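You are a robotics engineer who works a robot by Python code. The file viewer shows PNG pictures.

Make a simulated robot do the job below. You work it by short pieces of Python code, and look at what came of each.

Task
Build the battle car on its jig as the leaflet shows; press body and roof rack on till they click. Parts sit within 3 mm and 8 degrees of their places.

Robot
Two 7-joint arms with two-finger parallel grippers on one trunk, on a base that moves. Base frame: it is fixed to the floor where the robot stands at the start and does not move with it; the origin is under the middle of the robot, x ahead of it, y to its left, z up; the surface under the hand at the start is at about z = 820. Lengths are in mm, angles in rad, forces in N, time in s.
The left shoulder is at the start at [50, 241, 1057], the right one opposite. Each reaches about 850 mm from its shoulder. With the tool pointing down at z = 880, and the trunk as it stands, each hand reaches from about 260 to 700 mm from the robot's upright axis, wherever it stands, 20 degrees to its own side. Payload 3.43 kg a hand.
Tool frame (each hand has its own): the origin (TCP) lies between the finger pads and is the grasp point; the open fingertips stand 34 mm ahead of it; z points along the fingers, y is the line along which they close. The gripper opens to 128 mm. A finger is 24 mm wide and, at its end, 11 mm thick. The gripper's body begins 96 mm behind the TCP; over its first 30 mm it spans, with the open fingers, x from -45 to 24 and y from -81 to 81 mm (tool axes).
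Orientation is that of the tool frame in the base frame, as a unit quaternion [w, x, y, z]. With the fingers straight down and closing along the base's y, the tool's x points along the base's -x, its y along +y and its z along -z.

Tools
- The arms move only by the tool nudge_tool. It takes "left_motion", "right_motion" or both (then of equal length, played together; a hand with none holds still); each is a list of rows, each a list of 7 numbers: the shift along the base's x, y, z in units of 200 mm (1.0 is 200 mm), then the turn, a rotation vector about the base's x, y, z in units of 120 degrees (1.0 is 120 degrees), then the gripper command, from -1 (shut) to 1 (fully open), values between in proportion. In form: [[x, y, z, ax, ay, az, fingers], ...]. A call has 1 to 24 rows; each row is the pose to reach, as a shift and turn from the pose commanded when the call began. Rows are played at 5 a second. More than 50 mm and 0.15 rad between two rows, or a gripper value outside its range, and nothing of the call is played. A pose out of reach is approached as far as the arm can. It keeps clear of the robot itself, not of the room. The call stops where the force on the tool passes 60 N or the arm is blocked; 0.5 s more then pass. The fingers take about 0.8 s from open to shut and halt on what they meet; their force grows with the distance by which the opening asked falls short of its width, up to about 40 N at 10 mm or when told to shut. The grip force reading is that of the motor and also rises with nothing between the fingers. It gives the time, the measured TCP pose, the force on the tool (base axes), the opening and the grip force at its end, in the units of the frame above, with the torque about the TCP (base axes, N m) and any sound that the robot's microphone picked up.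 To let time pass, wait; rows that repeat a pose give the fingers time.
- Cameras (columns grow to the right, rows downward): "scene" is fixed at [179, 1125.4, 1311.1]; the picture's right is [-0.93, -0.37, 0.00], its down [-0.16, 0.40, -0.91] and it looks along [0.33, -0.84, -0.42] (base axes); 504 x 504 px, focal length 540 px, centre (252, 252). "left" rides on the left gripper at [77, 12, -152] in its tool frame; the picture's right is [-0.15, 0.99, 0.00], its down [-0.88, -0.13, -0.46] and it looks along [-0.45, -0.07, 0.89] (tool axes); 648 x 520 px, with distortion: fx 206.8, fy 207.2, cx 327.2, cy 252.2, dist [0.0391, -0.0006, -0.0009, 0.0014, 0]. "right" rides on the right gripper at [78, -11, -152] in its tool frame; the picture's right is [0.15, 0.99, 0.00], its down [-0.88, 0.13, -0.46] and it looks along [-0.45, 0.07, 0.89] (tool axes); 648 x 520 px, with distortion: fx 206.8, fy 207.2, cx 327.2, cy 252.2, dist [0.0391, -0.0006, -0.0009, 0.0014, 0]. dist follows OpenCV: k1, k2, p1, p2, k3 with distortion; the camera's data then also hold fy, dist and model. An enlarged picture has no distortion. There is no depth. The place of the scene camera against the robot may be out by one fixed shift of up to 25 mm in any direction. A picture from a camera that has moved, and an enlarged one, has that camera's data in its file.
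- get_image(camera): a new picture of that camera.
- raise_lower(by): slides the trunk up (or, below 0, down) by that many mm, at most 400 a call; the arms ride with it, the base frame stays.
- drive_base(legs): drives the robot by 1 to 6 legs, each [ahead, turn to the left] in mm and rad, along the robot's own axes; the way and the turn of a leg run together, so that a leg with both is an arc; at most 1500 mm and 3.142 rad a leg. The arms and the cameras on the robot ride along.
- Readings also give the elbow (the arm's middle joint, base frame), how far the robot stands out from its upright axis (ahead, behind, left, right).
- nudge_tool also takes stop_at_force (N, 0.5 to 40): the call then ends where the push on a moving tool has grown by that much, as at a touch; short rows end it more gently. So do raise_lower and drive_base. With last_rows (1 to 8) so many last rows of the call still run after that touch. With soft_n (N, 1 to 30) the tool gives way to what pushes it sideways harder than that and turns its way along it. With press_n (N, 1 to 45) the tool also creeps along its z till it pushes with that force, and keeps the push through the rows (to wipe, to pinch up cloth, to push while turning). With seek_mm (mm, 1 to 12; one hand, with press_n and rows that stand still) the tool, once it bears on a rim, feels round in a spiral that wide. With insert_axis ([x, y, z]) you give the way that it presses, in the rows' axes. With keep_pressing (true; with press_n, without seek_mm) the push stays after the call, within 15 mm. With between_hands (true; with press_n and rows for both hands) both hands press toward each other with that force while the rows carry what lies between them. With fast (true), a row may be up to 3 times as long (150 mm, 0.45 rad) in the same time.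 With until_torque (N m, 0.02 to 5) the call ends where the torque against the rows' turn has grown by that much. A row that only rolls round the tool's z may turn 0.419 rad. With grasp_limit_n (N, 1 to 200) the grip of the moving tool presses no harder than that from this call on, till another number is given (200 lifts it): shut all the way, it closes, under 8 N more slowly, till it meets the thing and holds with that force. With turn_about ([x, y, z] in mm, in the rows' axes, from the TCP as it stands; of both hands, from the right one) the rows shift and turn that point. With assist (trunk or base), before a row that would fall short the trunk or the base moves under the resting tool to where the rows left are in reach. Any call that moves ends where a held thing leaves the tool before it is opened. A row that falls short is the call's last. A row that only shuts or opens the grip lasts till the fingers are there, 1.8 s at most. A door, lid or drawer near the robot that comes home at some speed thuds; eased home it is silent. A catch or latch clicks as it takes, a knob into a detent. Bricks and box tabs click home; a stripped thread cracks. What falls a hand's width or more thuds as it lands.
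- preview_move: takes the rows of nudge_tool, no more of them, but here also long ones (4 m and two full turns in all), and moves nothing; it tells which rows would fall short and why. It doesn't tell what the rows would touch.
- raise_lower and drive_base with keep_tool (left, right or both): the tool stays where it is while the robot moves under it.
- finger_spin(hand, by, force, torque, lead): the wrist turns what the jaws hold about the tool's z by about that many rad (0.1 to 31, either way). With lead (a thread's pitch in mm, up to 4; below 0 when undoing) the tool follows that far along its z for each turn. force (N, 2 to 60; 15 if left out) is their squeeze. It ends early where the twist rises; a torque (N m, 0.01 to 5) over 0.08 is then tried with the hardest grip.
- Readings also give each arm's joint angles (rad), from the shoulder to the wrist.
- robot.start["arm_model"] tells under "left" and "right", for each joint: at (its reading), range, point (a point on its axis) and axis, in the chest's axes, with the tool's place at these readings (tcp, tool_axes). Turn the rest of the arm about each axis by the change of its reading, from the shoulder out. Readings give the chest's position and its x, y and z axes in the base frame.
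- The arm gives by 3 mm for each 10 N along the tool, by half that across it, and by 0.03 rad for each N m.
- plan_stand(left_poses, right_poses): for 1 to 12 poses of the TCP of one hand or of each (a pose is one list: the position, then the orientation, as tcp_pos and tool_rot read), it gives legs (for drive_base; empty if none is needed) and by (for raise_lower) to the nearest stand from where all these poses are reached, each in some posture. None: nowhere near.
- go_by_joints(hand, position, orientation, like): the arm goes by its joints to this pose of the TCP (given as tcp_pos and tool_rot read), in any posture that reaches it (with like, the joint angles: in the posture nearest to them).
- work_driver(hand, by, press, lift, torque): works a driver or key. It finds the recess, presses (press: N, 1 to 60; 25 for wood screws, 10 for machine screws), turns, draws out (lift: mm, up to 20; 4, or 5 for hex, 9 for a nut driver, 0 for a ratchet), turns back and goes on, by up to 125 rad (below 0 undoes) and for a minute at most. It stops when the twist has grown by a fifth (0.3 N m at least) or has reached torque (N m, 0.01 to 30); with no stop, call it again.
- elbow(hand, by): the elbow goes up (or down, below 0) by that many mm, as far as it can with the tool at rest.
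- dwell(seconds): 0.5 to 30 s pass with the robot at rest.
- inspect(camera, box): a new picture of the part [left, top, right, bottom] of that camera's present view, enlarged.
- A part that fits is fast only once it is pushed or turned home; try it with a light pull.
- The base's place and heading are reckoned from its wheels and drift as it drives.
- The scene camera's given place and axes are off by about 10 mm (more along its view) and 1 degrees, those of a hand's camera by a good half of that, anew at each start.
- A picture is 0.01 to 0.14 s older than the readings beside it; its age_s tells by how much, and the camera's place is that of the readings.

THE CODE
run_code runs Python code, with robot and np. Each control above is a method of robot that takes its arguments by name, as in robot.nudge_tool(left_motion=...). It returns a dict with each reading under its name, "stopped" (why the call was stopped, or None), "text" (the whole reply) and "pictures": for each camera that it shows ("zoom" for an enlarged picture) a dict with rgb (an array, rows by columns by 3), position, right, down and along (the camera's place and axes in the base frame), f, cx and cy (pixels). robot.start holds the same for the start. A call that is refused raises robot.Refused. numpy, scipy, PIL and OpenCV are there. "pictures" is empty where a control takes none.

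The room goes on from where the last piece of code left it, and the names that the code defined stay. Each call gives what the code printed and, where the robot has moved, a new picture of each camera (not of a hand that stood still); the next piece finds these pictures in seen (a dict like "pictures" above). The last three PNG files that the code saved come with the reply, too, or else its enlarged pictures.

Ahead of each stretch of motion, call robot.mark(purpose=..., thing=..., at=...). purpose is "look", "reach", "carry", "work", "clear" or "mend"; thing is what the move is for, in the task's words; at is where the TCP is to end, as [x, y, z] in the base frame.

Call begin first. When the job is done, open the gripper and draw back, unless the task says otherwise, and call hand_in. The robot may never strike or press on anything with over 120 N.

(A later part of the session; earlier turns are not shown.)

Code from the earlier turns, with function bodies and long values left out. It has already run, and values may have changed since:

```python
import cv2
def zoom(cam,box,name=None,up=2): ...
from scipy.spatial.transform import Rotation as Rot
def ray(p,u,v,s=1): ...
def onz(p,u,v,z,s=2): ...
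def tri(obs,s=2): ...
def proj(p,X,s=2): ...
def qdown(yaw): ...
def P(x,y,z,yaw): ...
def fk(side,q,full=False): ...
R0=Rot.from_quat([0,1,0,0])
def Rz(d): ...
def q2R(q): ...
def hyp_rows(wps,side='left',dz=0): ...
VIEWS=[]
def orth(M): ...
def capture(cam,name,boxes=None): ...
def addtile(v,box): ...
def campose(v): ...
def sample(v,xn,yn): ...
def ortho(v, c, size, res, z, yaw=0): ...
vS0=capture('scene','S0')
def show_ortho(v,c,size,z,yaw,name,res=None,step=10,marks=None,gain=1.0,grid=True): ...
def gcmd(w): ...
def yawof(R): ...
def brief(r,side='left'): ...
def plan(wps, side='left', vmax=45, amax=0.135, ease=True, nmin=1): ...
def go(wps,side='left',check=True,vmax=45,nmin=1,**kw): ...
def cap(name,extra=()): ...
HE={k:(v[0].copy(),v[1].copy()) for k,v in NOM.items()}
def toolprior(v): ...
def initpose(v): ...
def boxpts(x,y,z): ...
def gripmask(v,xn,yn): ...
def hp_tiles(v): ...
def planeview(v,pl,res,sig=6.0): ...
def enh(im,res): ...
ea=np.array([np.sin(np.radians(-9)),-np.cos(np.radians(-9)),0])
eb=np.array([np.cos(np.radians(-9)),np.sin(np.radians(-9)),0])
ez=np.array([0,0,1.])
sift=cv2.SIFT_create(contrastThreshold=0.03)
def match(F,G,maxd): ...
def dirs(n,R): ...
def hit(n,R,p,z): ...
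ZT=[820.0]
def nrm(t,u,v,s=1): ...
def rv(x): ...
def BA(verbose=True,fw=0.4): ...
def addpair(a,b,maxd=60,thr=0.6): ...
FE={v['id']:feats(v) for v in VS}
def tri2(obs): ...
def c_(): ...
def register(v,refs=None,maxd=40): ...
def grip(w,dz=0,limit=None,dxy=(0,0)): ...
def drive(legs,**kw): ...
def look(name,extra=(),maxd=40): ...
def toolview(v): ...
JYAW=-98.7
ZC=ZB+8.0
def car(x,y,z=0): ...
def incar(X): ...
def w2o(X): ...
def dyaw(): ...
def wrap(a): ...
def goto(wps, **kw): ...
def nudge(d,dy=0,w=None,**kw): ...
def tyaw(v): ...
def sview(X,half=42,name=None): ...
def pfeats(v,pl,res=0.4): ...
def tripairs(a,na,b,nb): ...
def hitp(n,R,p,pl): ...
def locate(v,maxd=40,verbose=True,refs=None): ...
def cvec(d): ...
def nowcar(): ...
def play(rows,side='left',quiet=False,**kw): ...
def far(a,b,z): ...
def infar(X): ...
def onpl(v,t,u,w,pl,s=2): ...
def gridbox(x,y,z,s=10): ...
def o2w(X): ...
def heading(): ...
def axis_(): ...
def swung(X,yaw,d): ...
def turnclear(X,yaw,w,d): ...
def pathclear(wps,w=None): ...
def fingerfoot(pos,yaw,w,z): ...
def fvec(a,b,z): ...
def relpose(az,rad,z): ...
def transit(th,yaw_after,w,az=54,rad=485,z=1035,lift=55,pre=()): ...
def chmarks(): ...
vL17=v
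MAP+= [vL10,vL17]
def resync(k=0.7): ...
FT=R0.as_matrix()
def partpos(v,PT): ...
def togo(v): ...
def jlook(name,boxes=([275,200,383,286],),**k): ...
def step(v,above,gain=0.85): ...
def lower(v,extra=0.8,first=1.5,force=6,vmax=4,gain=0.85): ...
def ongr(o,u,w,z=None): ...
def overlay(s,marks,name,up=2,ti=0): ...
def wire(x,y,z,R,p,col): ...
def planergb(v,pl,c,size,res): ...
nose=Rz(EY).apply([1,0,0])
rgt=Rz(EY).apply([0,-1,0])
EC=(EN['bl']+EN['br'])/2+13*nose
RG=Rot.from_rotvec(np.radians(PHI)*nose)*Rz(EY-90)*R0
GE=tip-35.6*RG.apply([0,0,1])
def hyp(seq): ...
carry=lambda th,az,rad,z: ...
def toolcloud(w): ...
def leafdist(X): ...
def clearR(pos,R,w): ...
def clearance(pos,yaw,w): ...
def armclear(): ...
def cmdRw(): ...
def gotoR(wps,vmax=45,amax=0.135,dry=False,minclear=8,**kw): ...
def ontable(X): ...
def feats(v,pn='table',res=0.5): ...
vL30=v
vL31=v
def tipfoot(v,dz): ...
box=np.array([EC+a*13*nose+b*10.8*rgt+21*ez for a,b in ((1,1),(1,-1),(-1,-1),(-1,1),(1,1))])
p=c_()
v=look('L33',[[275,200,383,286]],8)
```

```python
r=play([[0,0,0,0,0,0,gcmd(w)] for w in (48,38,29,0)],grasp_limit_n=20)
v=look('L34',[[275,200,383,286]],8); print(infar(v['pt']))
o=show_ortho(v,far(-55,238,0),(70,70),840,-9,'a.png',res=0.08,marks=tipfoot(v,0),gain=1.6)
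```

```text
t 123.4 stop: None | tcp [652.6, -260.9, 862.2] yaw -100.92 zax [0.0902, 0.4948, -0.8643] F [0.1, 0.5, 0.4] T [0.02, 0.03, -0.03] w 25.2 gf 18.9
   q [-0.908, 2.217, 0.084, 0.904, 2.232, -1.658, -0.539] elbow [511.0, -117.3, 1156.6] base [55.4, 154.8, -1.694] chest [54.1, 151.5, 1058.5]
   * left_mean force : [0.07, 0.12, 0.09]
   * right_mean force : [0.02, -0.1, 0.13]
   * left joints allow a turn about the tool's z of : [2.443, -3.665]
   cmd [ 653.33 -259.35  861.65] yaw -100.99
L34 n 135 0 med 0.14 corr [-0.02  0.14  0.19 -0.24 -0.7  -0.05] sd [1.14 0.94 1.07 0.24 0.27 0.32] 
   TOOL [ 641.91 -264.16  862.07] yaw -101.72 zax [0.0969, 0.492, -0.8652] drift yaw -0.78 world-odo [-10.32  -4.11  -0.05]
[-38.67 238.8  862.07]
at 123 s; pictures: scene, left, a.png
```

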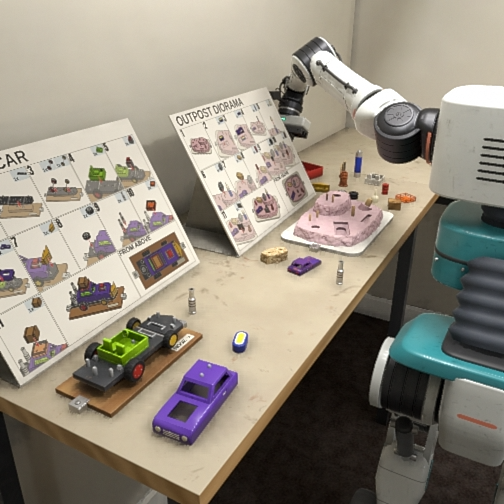

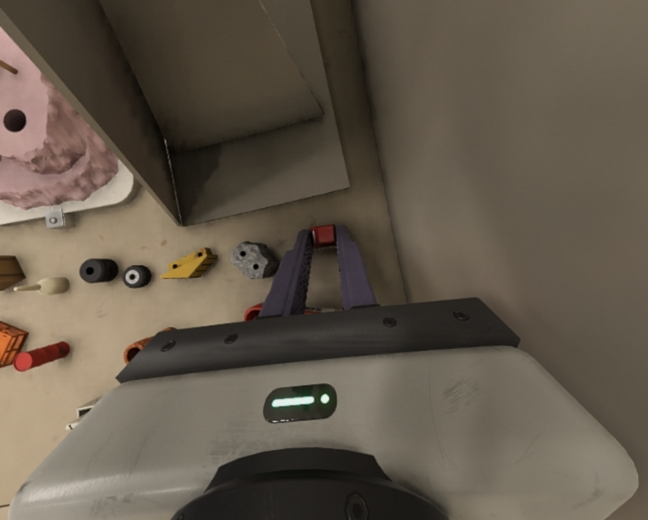

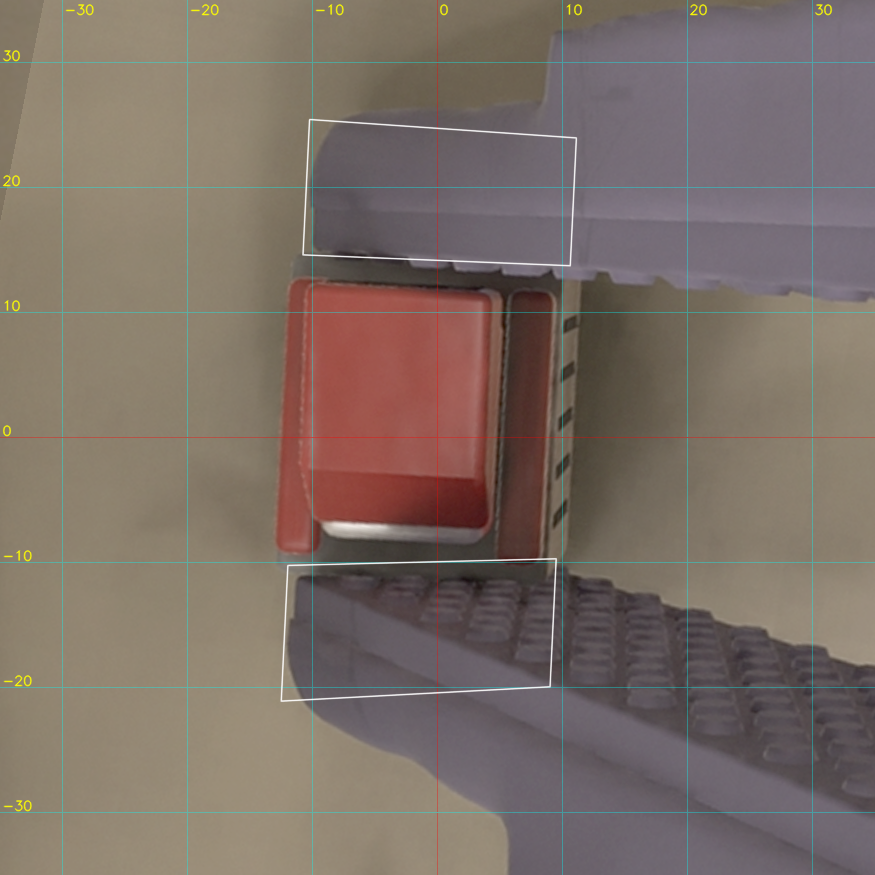

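```python
vL34=v
Ep=far(-56.5,239.6,ZT[0]); ER=Rz(-11.75).as_matrix()
E_p=v['Rt'].T@(Ep-v['pt']); E_R=v['Rt'].T@ER; print(E_p,E_R)
HELD=[boxpts((-16,32),(-15,15),(5,55))]
Rplace=Rot.from_matrix(Rz(JYAW+0.1).as_matrix()@E_R.T); TG=np.array([39.9,0.3,0]); Pplace=car(*TG)-Rplace.apply(E_p); print(incar(Pplace))
robot.mark(purpose='carry',thing='engine',at=[float(a) for a in Pplace])
d=-22-heading(); Xc=relpose(58,505,1020); Rc=Rz(-70)*RG
cl=min(min(clearR(swung(Xc,0,t)[0],Rz(t)*Rc,30)) for t in np.linspace(0,d,40)); cl2=min(leafdist(swung(Xc+Rc.apply(E_p),0,t)[0][None])[0] for t in np.linspace(0,d,40)); print(cl,cl2); assert cl>20 and cl2>30
p=o2w(c_()); Rn=cmdRw()
r=gotoR([(p+6*ea-8*eb+45*ez,Rn,0),(far(0,150,965),Rn,0),(Xc,Rc,0)],minclear=5); assert not r['stopped']
r=drive([[0,np.radians(d)]])
v=look('L35',[[275,200,383,286]],40); print(incar(v['pt']),axis_(),heading()); resync()
def partview(v,R_,p_):
    Rh,th=HE['left']; return dict(v,R=R_.T@Rh,p=R_.T@(th-p_))
o=show_ortho(partview(v,E_R,E_p),(0,0),(60,60),21,0,'a.png',res=0.08,gain=1.3)
```

```text
[-5.99  0.2  45.94] [[ 0.    0.87  0.5 ]
 [ 1.    0.   -0.01]
 [-0.01  0.5  -0.87]]
[ 39.99 -17.55  42.75]
34.58511298784534 48.40418828078736
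14 rows, clear (leaflet, wall) [34.04  9.99] every row is in reach
t 126.7 stop: None | tcp [446.2, -168.1, 1019.9] yaw -171.22 zax [0.4974, 0.0823, -0.8636] F [-0.2, -0.4, -1.1] T [0.01, 0.04, 0.03] w 25.2 gf 18.6
   q [0.099, 2.332, 0.185, 2.201, 2.016, -1.758, -0.716] elbow [506.0, 49.6, 1276.7] base [55.4, 154.8, -1.694] chest [54.1, 151.4, 1058.4]
   * left joints allow a turn about the tool's z of : [2.269, -3.84]
   cmd [ 446.48 -166.4  1020.  ] yaw -171.02
t 130.4 stop: None | tcp [470.8, 438.6, 1019.6] yaw -97.41 zax [0.0613, 0.4981, -0.8649] F [-0.2, -0.4, -0.6] T [0.0, 0.0, 0.02] w 25.2 gf 19.2
   q [0.101, 2.328, 0.185, 2.201, 2.016, -1.756, -0.716] elbow [282.6, 561.3, 1272.5] base [57.9, 154.3, -0.405] chest [54.1, 151.4, 1058.4]
   cmd by odometry [ 468.95  439.26 1020.  ] -97.25446880910405 heading -23.252756675622482
L35 n 98 883 med 0.12 corr [ 0.45 -0.58 15.26 -0.96  3.3  -0.52] sd [0.71 0.74 0.41 0.19 0.16 0.12] 
   TOOL [ 469.15  440.56 1019.82] yaw -97.30 zax [0.0604, 0.4974, -0.8654] drift yaw 0.09 world-odo [-1.68  1.6  -0.52]
[169.85 -63.   170.82] [ 52.87 152.35   0.  ] -23.163181511545123
at 130 s; pictures: scene, right, left, a.png
```

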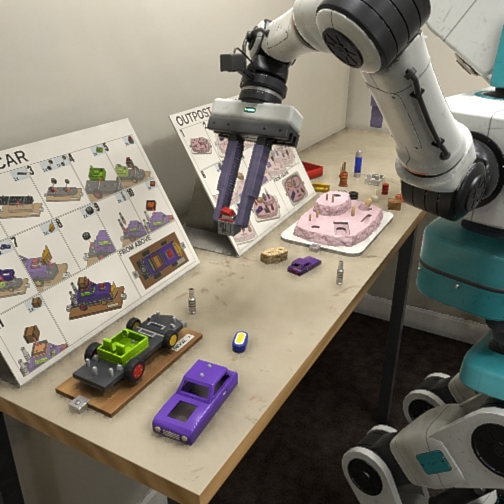

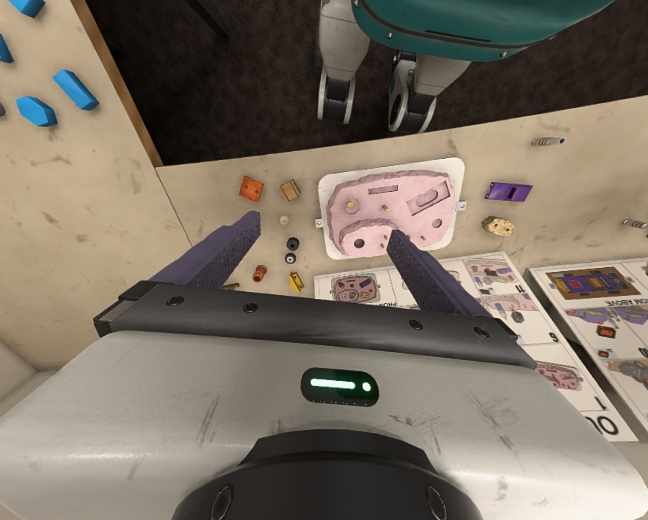

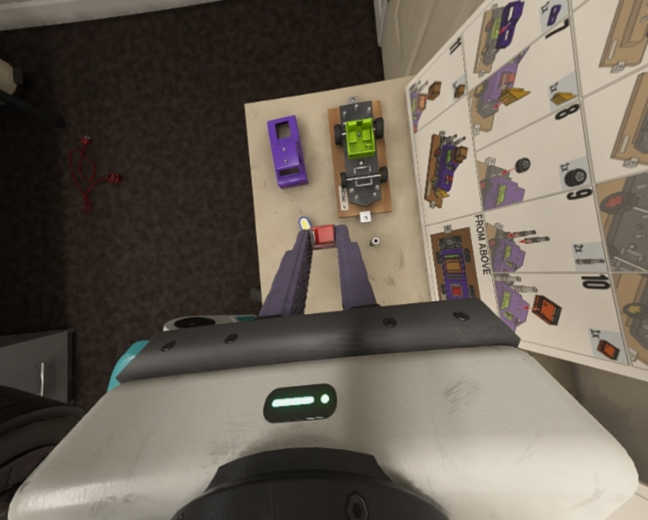

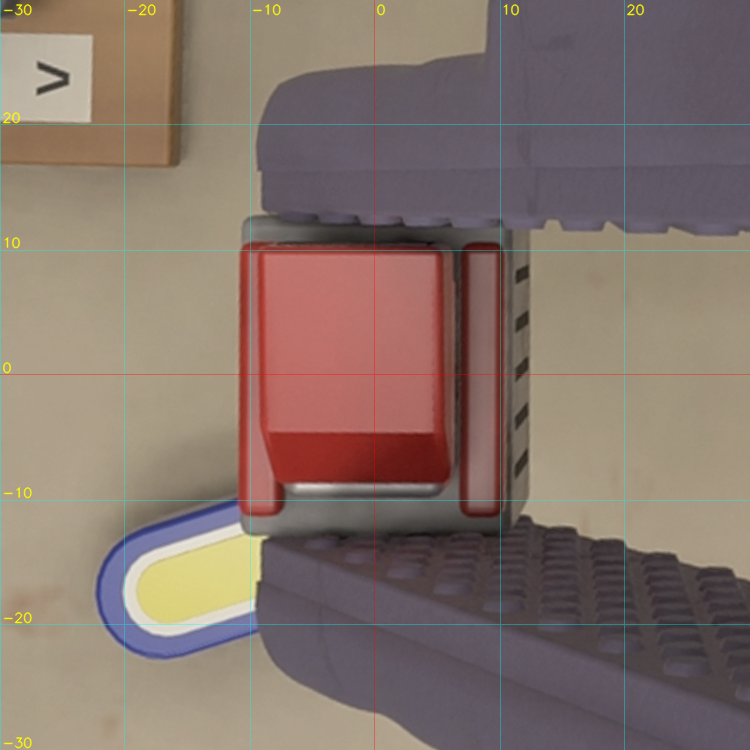

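```python
vL35=v; addtile(v,[310,110,418,216]); zoom('left',[50,120,158,220],'c.png',1)
o=show_ortho(v,car(30,0),(80,130),ZC+4,JYAW,'b.png',res=0.12,marks=chmarks(),gain=1.3)
PT=FT.T@E_p; TY=yawof(Rplace); print(TY)
r=gotoR([(Pplace+70*ez,Rplace,0),(Pplace+24*ez,Rplace,0)])
v=jlook('L36')
o=show_ortho(v,car(30,0),(80,130),ZC+4,JYAW,'a.png',res=0.12,marks=chmarks(),gain=1.3)
print('engine axes in car',(Rz(-JYAW).as_matrix()@v['Rt']@E_R).round(4).tolist())
```

```text
171.42887212313897
14 rows, clear (leaflet, wall) [104.5  279.39] every row is in reach
t 133.5 stop: None | tcp [535.7, 558.8, 917.0] yaw 171.47 zax [0.4983, -0.0668, -0.8644] F [0.4, -0.6, -0.4] T [-0.02, -0.02, -0.02] w 25.2 gf 19.3
   q [1.278, 2.29, -1.227, 2.168, 1.693, -1.044, -2.95] elbow [128.5, 653.0, 1122.6] base [57.9, 154.3, -0.403] chest [54.1, 151.5, 1058.4]
   * left joints allow a turn about the tool's z of : [0.0, -6.283]
   cmd [535.6  560.35 915.75] yaw 171.34
L36 n 683 914 med 0.11 corr [-1.15 -0.39 -1.21 -1.57 -0.11  0.07] sd [0.41 0.76 0.29 0.11 0.07 0.12] 
   TOOL [531.69 561.37 918.21] yaw 171.45 zax [0.4986, -0.069, -0.8641] drift yaw 0.02 world-odo [-3.44  1.6   0.07]
PART [40.83 -1.52 26.5 ] to go [ -0.93   1.82 -26.5 ] dyaw -0.03
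engine axes in car [[1.0, -0.0022, 0.001], [0.0022, 1.0, -0.0022], [-0.001, 0.0022, 1.0]]
at 134 s; pictures: scene, left, c.png, b.png, a.png
```

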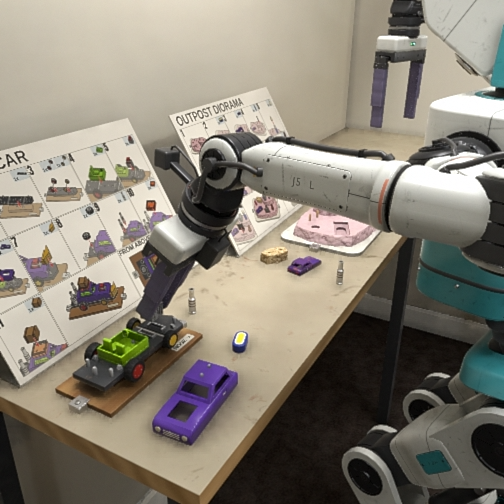

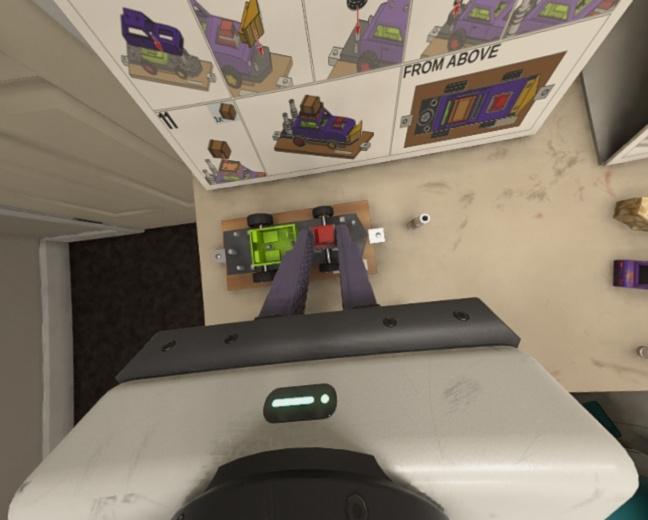

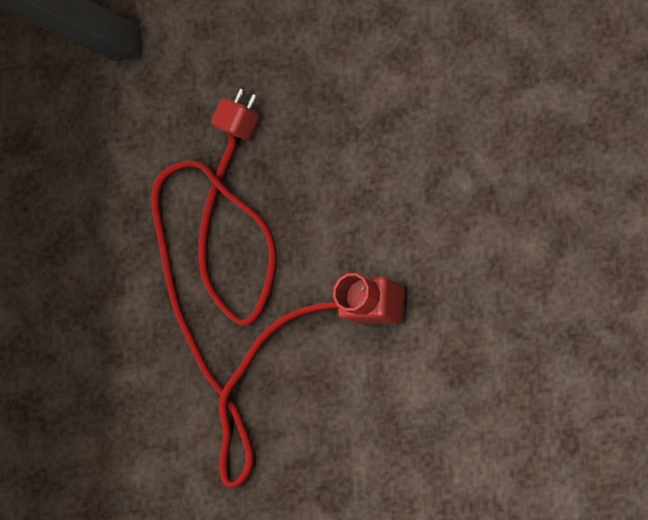

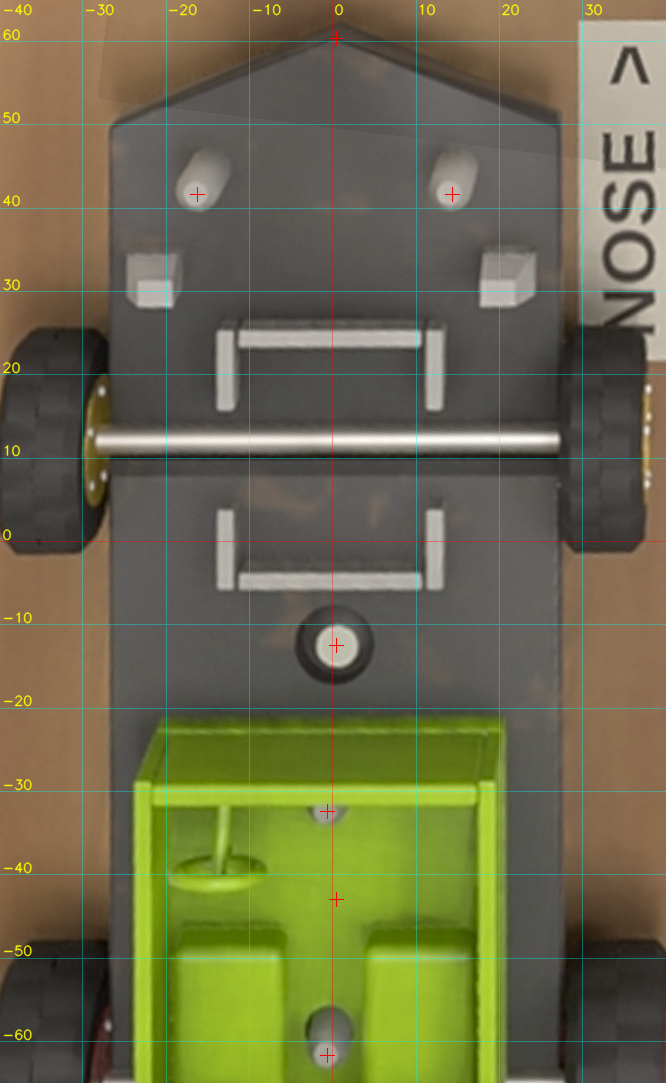

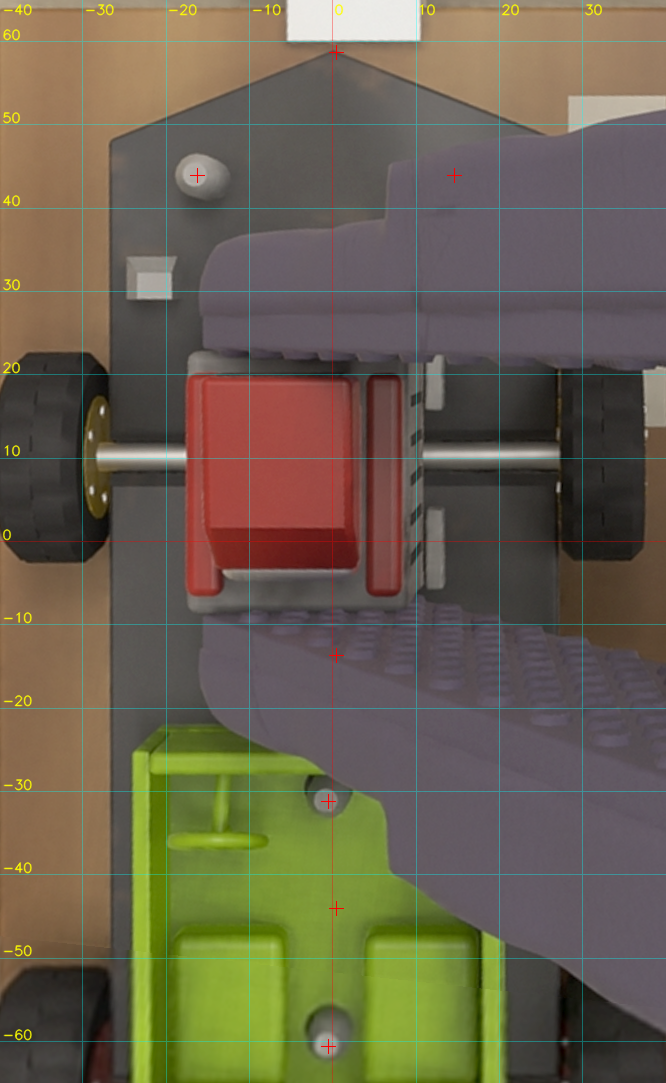

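```python
TG=np.array([39.85,0.3,0])
r=step(v,6.5,0.7); v=jlook('L37'); d=togo(v)
sview(car(35,0,10),42,'b.png');
```

```text
PART [40.83 -1.52 26.5 ] to go [ -0.98   1.82 -26.5 ] dyaw -0.03
t 134.9 stop: None | tcp [537.9, 561.4, 895.7] yaw 171.47 zax [0.4966, -0.0667, -0.8654] F [0.1, -0.1, 0.1] T [-0.01, 0.03, 0.03] w 25.2 gf 18.7
   q [1.271, 2.279, -1.297, 2.171, 1.646, -0.979, -2.939] elbow [129.3, 652.2, 1119.8] base [57.9, 154.3, -0.403] chest [54.1, 151.5, 1058.4]
   * left joints allow a turn about the tool's z of : [0.0, -6.283]
   cmd [536.96 560.83 895.75] yaw 171.34
L37 n 678 788 med 0.11 corr [-1.58  0.16  0.85  0.47 -0.6   1.01] sd [0.4  0.77 0.28 0.09 0.06 0.12] 
   TOOL [534.53 562.29 896.64] yaw 171.48 zax [0.4974, -0.069, -0.8648] drift yaw 0.07 world-odo [-2.98  1.    1.01]
PART [39.51  1.1   4.91] to go [ 0.34 -0.8  -4.91] dyaw -0.05
PART [39.51  1.1   4.91] to go [ 0.34 -0.8  -4.91] dyaw -0.05
at 135 s; pictures: scene, left, b.png
```

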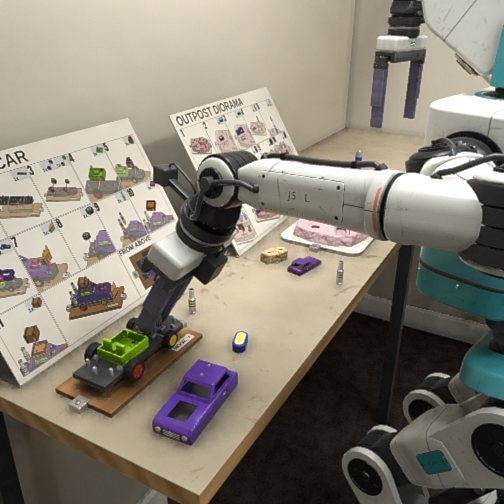

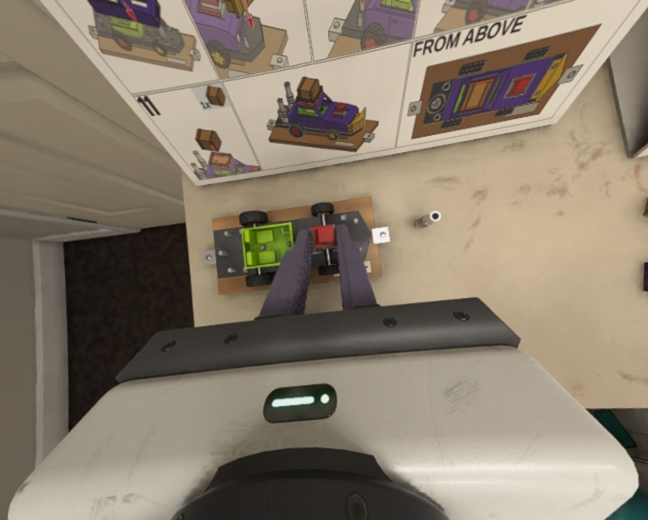

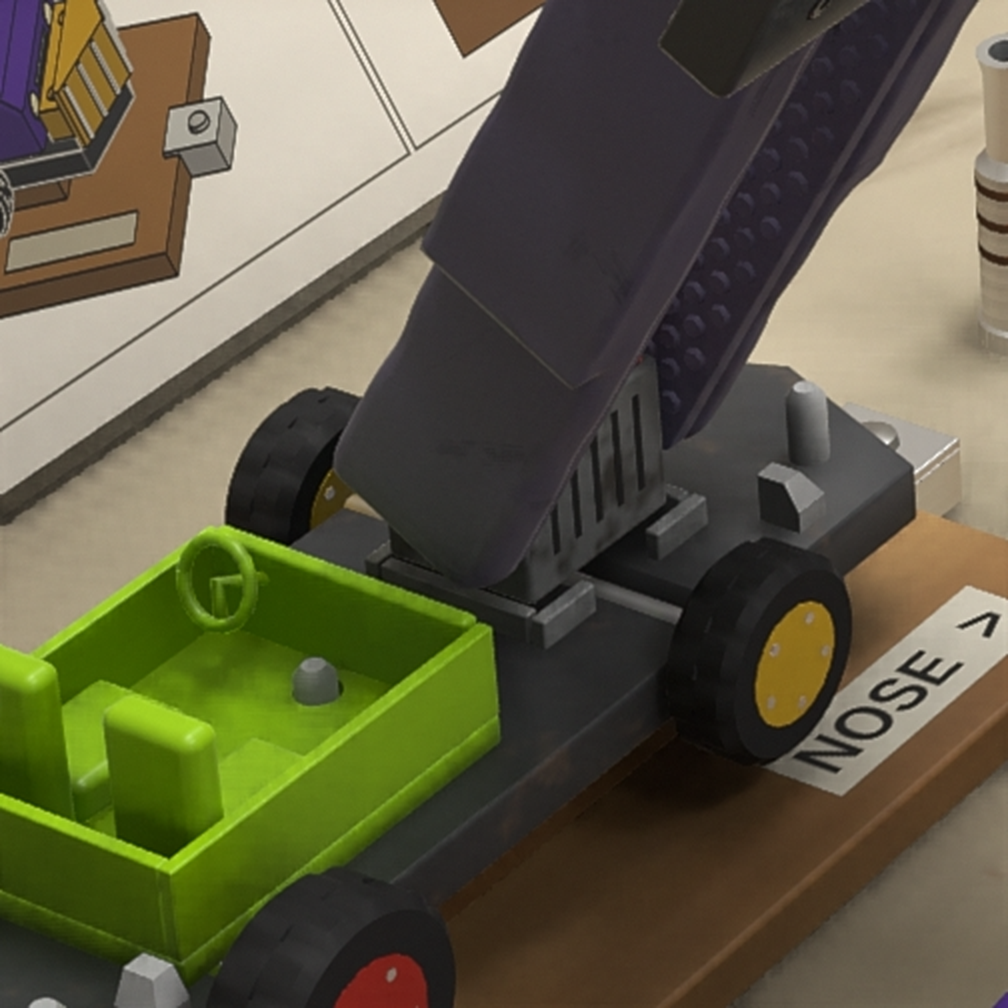

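```python
r=lower(v,extra=0.8,first=0.3,force=5,vmax=2,gain=0.9); v=jlook('L38')
sview(car(35,0,10),42,'b.png'); o=show_ortho(partview(v,E_R,E_p),(0,0),(60,60),21,0,'a.png',res=0.08,gain=1.3)
```

```text
PART [39.51  1.1   4.91] to go [ 0.34 -0.8  -4.91] dyaw -0.05
t 136.1 stop: None | tcp [537.7, 561.4, 892.4] yaw 171.58 zax [0.4984, -0.0663, -0.8644] F [0.1, 0.6, 2.8] T [0.01, 0.03, -0.01] w 25.2 gf 18.0
   q [1.271, 2.281, -1.312, 2.173, 1.639, -0.965, -2.941] elbow [129.3, 652.2, 1119.8] base [57.9, 154.3, -0.403] chest [53.9, 151.3, 1058.5]
   * left joints allow a turn about the tool's z of : [0.0, -6.283]
   cmd [536.21 560.64 890.04] yaw 171.34
L38 n 655 791 med 0.11 corr [-1.62  0.   -2.7  -0.18  0.07  0.15] sd [0.39 0.77 0.28 0.09 0.06 0.11] 
   TOOL [534.27 562.74 892.89] yaw 171.41 zax [0.4988, -0.0705, -0.8639] drift yaw -0.09 world-odo [-3.16  1.07  0.15]
PART [39.16  0.85  1.18] to go [ 0.69 -0.55 -1.18] dyaw 0.02
at 136 s; pictures: scene, left, b.png, a.png
```

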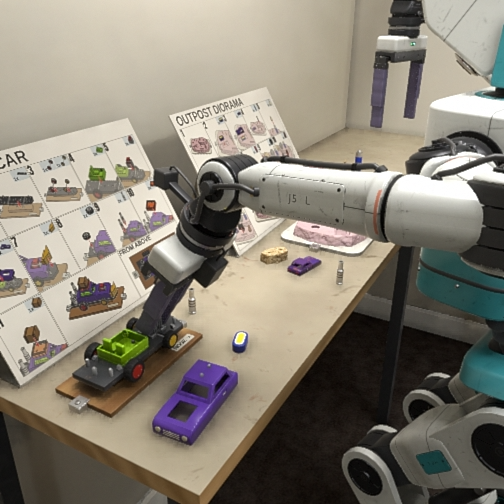

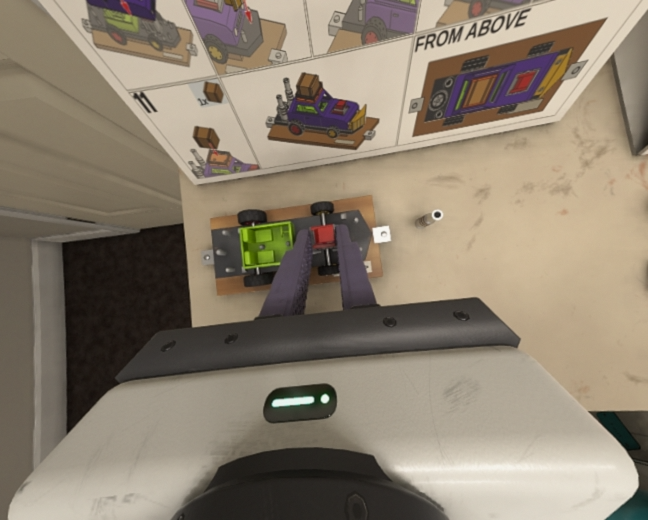

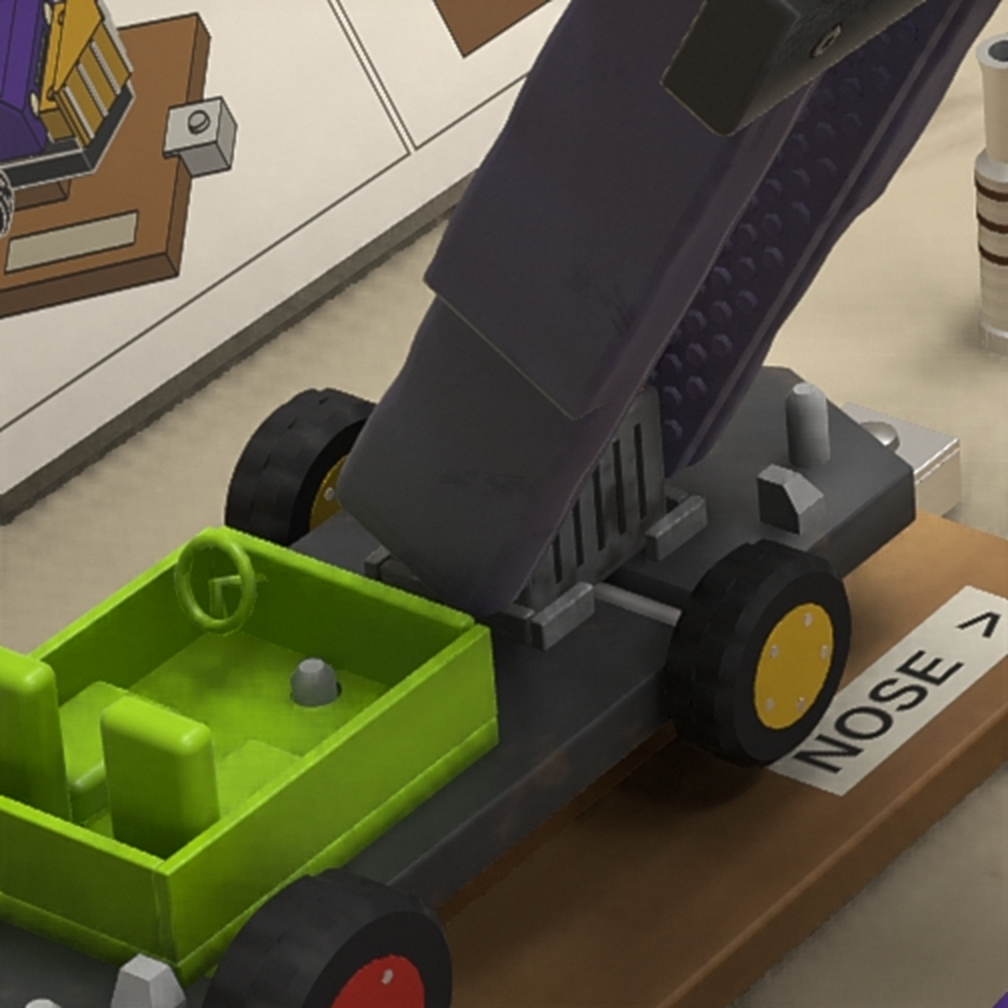

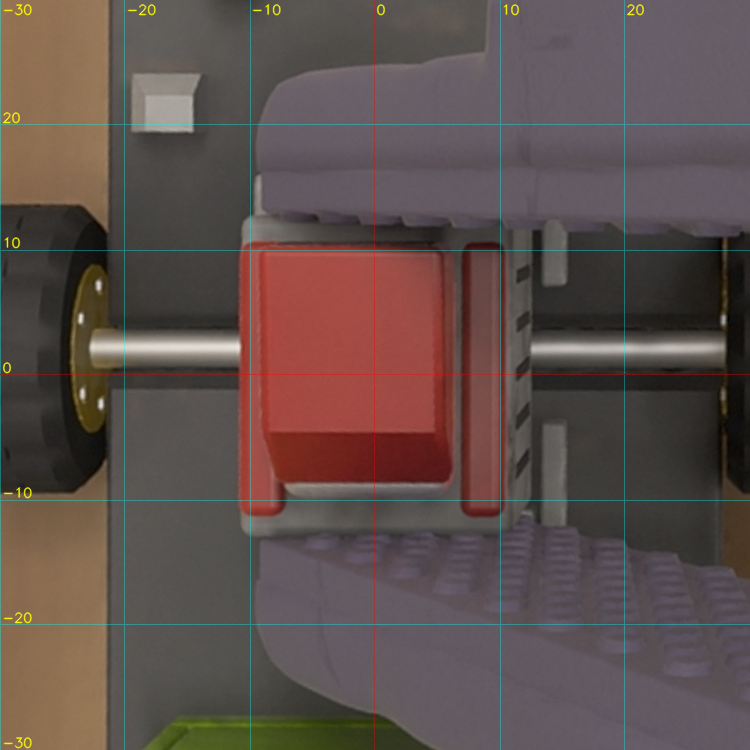

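```python
byname=lambda n:[a for a in VIEWS if a['name']==n][-1]
Bc=np.array([436,640,0.]); BY=85
oa=show_ortho(vL35,Bc,(90,170),ZT[0]+22,BY,'a.png',res=0.15,gain=1.3)
ob=show_ortho(vS0,Bc,(130,190),ZT[0]+22,BY,'b.png',res=0.16,gain=1.3)
oc=show_ortho(byname('L21'),Bc,(110,170),ZT[0]+22,BY,'c.png',res=0.15,gain=1.3)
```

```text
at 136 s; pictures: a.png, b.png, c.png
```

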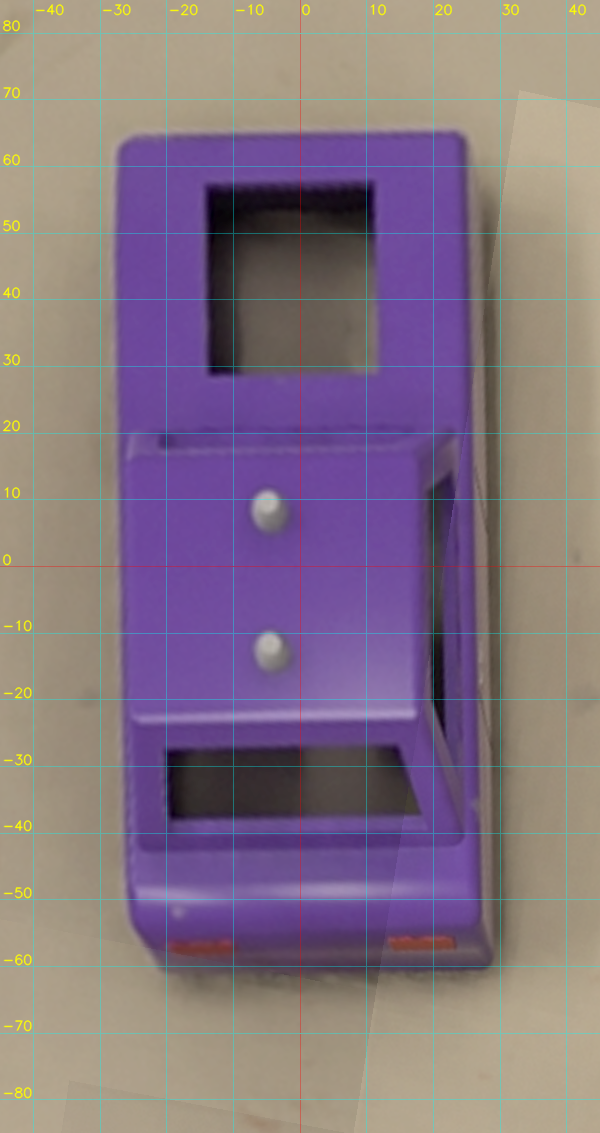

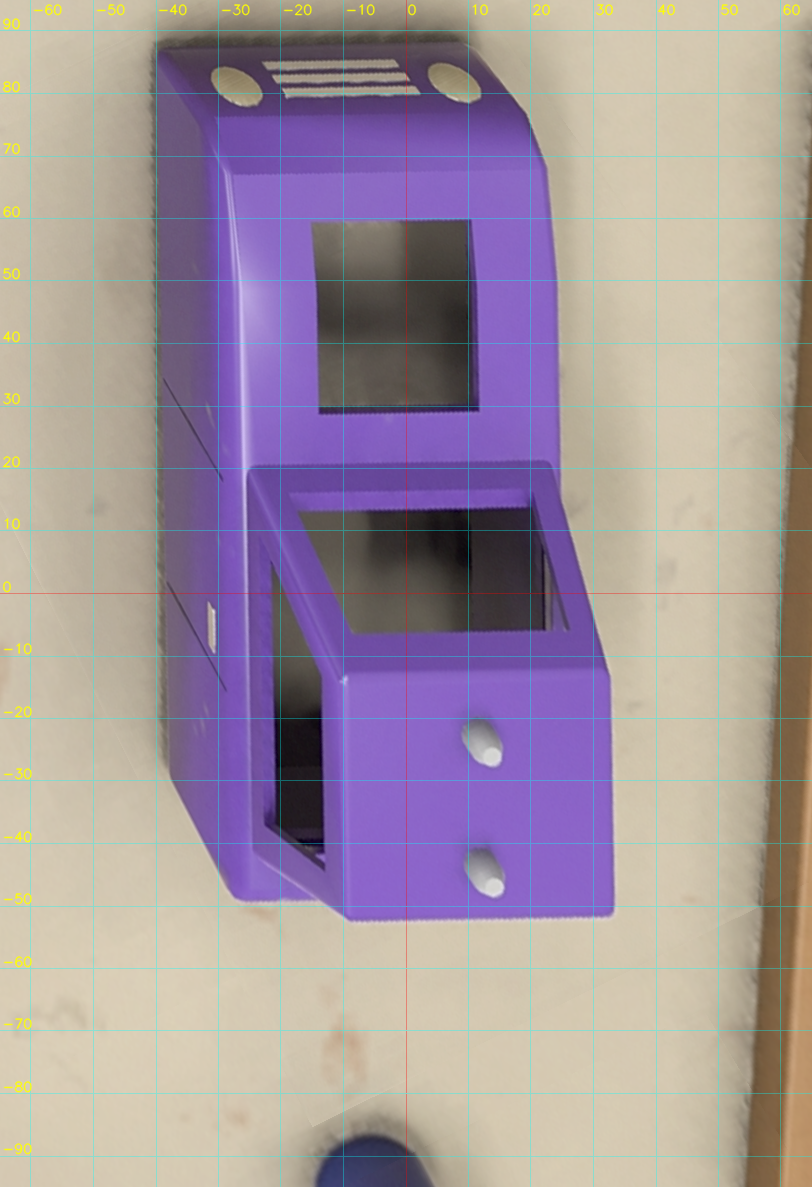

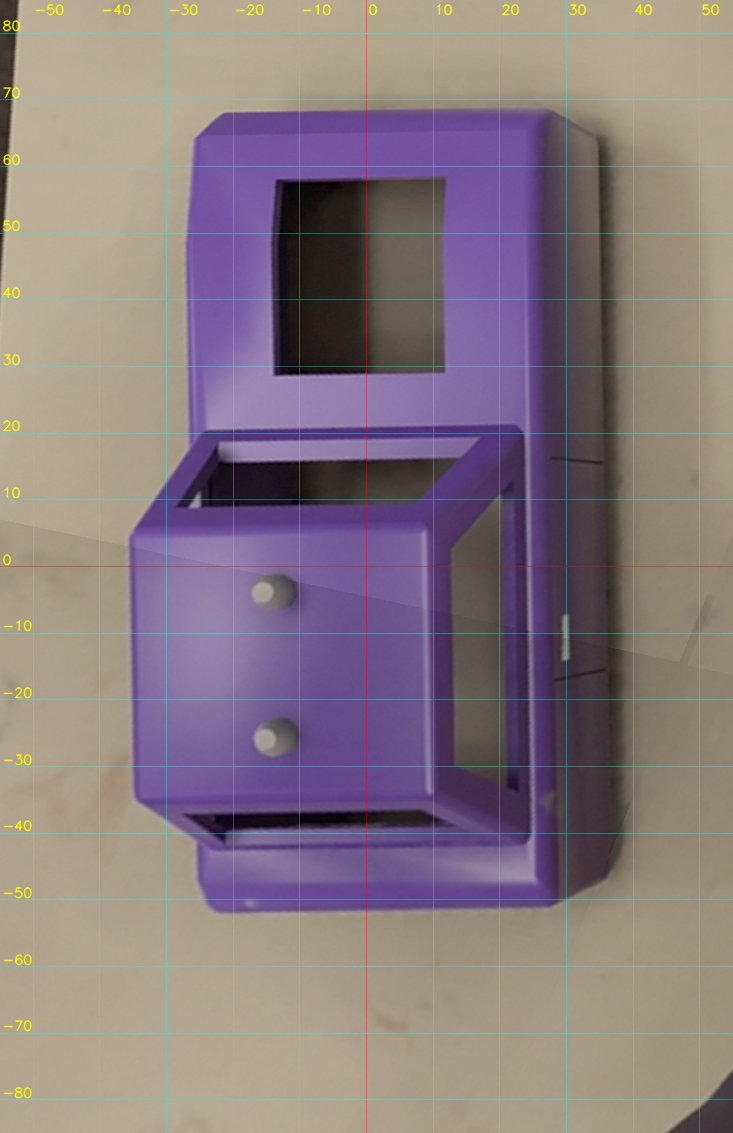

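```python
BD={}
for nm,obs in dict(sF=[(oa,267,501),(ob,492,757),(oc,262,593)],sR=[(oa,269,643),(ob,495,887),(oc,264,740)],hRL=[(oa,208,375),(ob,319,414),(oc,274,376)],hRR=[(oa,379,372),(ob,479,411),(oc,445,372)],hFL=[(oa,205,184),(ob,311,223),(oc,275,180)],hFR=[(oa,376,181),(ob,471,219),(oc,446,177)],rRR=[(oa,417,717),(ob,614,916),(oc,432,795)],rFL=[(ob,343,678),(oc,131,532)]).items():
    BD[nm],e=tri2(obs); print(nm,Rz(-BY).apply(BD[nm]-Bc-[0,0,ZT[0]]),round(e,2))
for nm,(o,u,w) in dict(gFL=(ob,155,46),gRL=(ob,169,776),gRR=(oc,611,876),gFR=(oc,599,137),gRRa=(oa,493,966),gRLa=(oa,158,970),gFRb=(ob,470,41)).items():
    BD[nm]=ongr(o,u,w); print(nm,Rz(-BY).apply(BD[nm]-Bc-[0,0,ZT[0]]))
BYAW=85.9; HC=(BD['hRL']+BD['hRR']+BD['hFL']+BD['hFR'])/4
BO=HC-Rz(BYAW).apply([39.55,0,0]); BO[2]=ZT[0]
BM={k:Rz(-BYAW).apply(X-BO) for k,X in BD.items()}
for k in BM: print(k,BM[k])
Gb=BO+Rz(BYAW).apply([4,0,40]); h=heading(); Dn=lambda y:Rz(y)*R0
print('A',hyp([(h,Pplace+60*ez,Rplace),(h,Gb+80*ez,Dn(-94)),(h,Gb,Dn(-94)),(h,Gb+90*ez,Dn(-94)),(h,(Gb+car(4,0,40))/2+90*ez,Dn(-20))]))
for th in (-23,-15): print(th,hyp([(h,Pplace+60*ez,Rplace),(th,Gb+80*ez,Dn(-94)),(th,Gb,Dn(-94))]))
```

```text
sF [-3.12  0.58 43.15] 0.09
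sR [-23.02   0.23  43.14] 0.18
hRL [28.58 13.78 21.99] 0.09
hRR [ 29.1  -11.85  21.96] 0.07
hFL [58.17 14.43 20.86] 0.02
hFR [ 58.68 -11.29  20.75] 0.04
rRR [-31.38 -20.29  39.53] 0.39
rFL [ 5.12 21.05 39.6 ] 0.04
gFL [69.07 27.78  0.  ]
gRL [-53.51  25.42   0.  ]
gRR [-51.73 -26.37   0.  ]
gFR [ 70.39 -24.39   0.  ]
gRRa [-51.   -26.74   0.  ]
gRLa [-51.64  26.62   0.  ]
gFRb [ 69.91 -25.12   0.  ]
sF [-7.2   0.05 43.15]
sR [-27.11   0.01  43.14]
hRL [24.69 12.75 21.99]
hRR [ 24.81 -12.89  21.96]
hFL [54.29 12.94 20.86]
hFR [ 54.4  -12.8   20.75]
rRR [-35.79 -20.38  39.53]
rFL [ 1.35 20.39 39.6 ]
gFL [65.4  26.11  0.  ]
gRL [-57.2   25.68   0.  ]
gRR [-56.23 -26.14   0.  ]
gFR [ 65.91 -26.08   0.  ]
gRRa [-55.51 -26.52   0.  ]
gRLa [-55.31  26.85   0.  ]
gFRb [ 65.41 -26.8    0.  ]
A every row is in reach
-23 every row is in reach
-15 every row is in reach
at 136 s; pictures: scene
```

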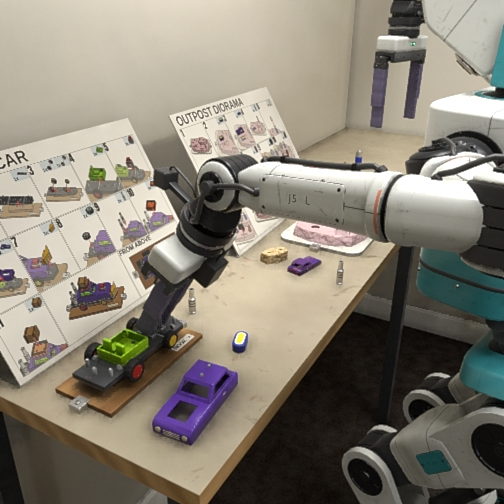

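```python
robot.mark(purpose='clear',thing='engine',at=[float(a) for a in Pplace+60*ez])
r=grip(34); HELD=[]
Gb=BO+Rz(BYAW).apply([4,0,35.6+4.5]); GY=BYAW-180
robot.mark(purpose='reach',thing='body',at=[float(a) for a in Gb])
p=o2w(c_())
r=gotoR([(p+50*ez,cmdRw(),34),(Gb+95*ez,Dn(GY),72),(Gb+32*ez,Dn(GY),72)])
v=look('L39',[[275,200,383,286]],8); print(Rz(-BYAW).apply(v['pt']-BO),tyaw(v)-GY)
o=show_ortho(v,BO,(130,170),ZT[0]+15,BYAW,'a.png',res=0.17,marks=fingerfoot(v['pt'],tyaw(v),v['w'],ZT[0]+15)+[(BD[k],(255,0,0)) for k in BD],gain=1.2); sview(car(10,0,10),50,'b.png');
```

```text
t 136.9 stop: None | tcp [538.1, 561.7, 890.9] yaw 171.47 zax [0.4983, -0.0668, -0.8644] F [0.6, -0.1, -0.4] T [-0.02, 0.01, -0.02] w 34.0 gf 0.1
   q [1.269, 2.279, -1.318, 2.175, 1.634, -0.96, -2.937] elbow [129.3, 652.2, 1119.8] base [57.9, 154.3, -0.403] chest [54.1, 151.5, 1058.4]
   * left_mean force : [-0.32, -0.07, 1.2]
   * right_mean force : [-0.04, 0.49, 0.02]
   * left joints allow a turn about the tool's z of : [0.0, -6.283]
   cmd [536.21 560.64 890.04] yaw 171.34
17 rows, clear (leaflet, wall) [102.81 280.06] every row is in reach
t 140.9 stop: None | tcp [441.2, 647.7, 890.0] yaw -94.30 zax [-0.0028, 0.0001, -1.0] F [0.5, -0.3, -0.2] T [-0.03, 0.0, 0.0] w 72.3 gf 0.1
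   q [0.969, 2.314, -1.182, 1.892, 1.925, -1.381, -1.618] elbow [147.4, 635.3, 1174.6] base [57.9, 154.3, -0.403] chest [54.1, 151.4, 1058.2]
   * left joints allow a turn about the tool's z of : [1.396, -5.061]
   cmd [439.03 646.9  891.42] yaw -94.01
L39 n 17 147 med 0.07 corr [-0.45  0.62  1.2   1.25  0.25 -0.77] sd [1.02 0.96 0.8  0.17 0.19 0.19] 
   TOOL [439.   650.   889.95] yaw -94.26 zax [-0.0023, -0.0006, -1.0] drift yaw -0.02 world-odo [-1.77  1.47 -0.77]
[ 6.09 -2.86 70.63] -0.1634299953568501
at 141 s; pictures: scene, left, a.png, b.png
```

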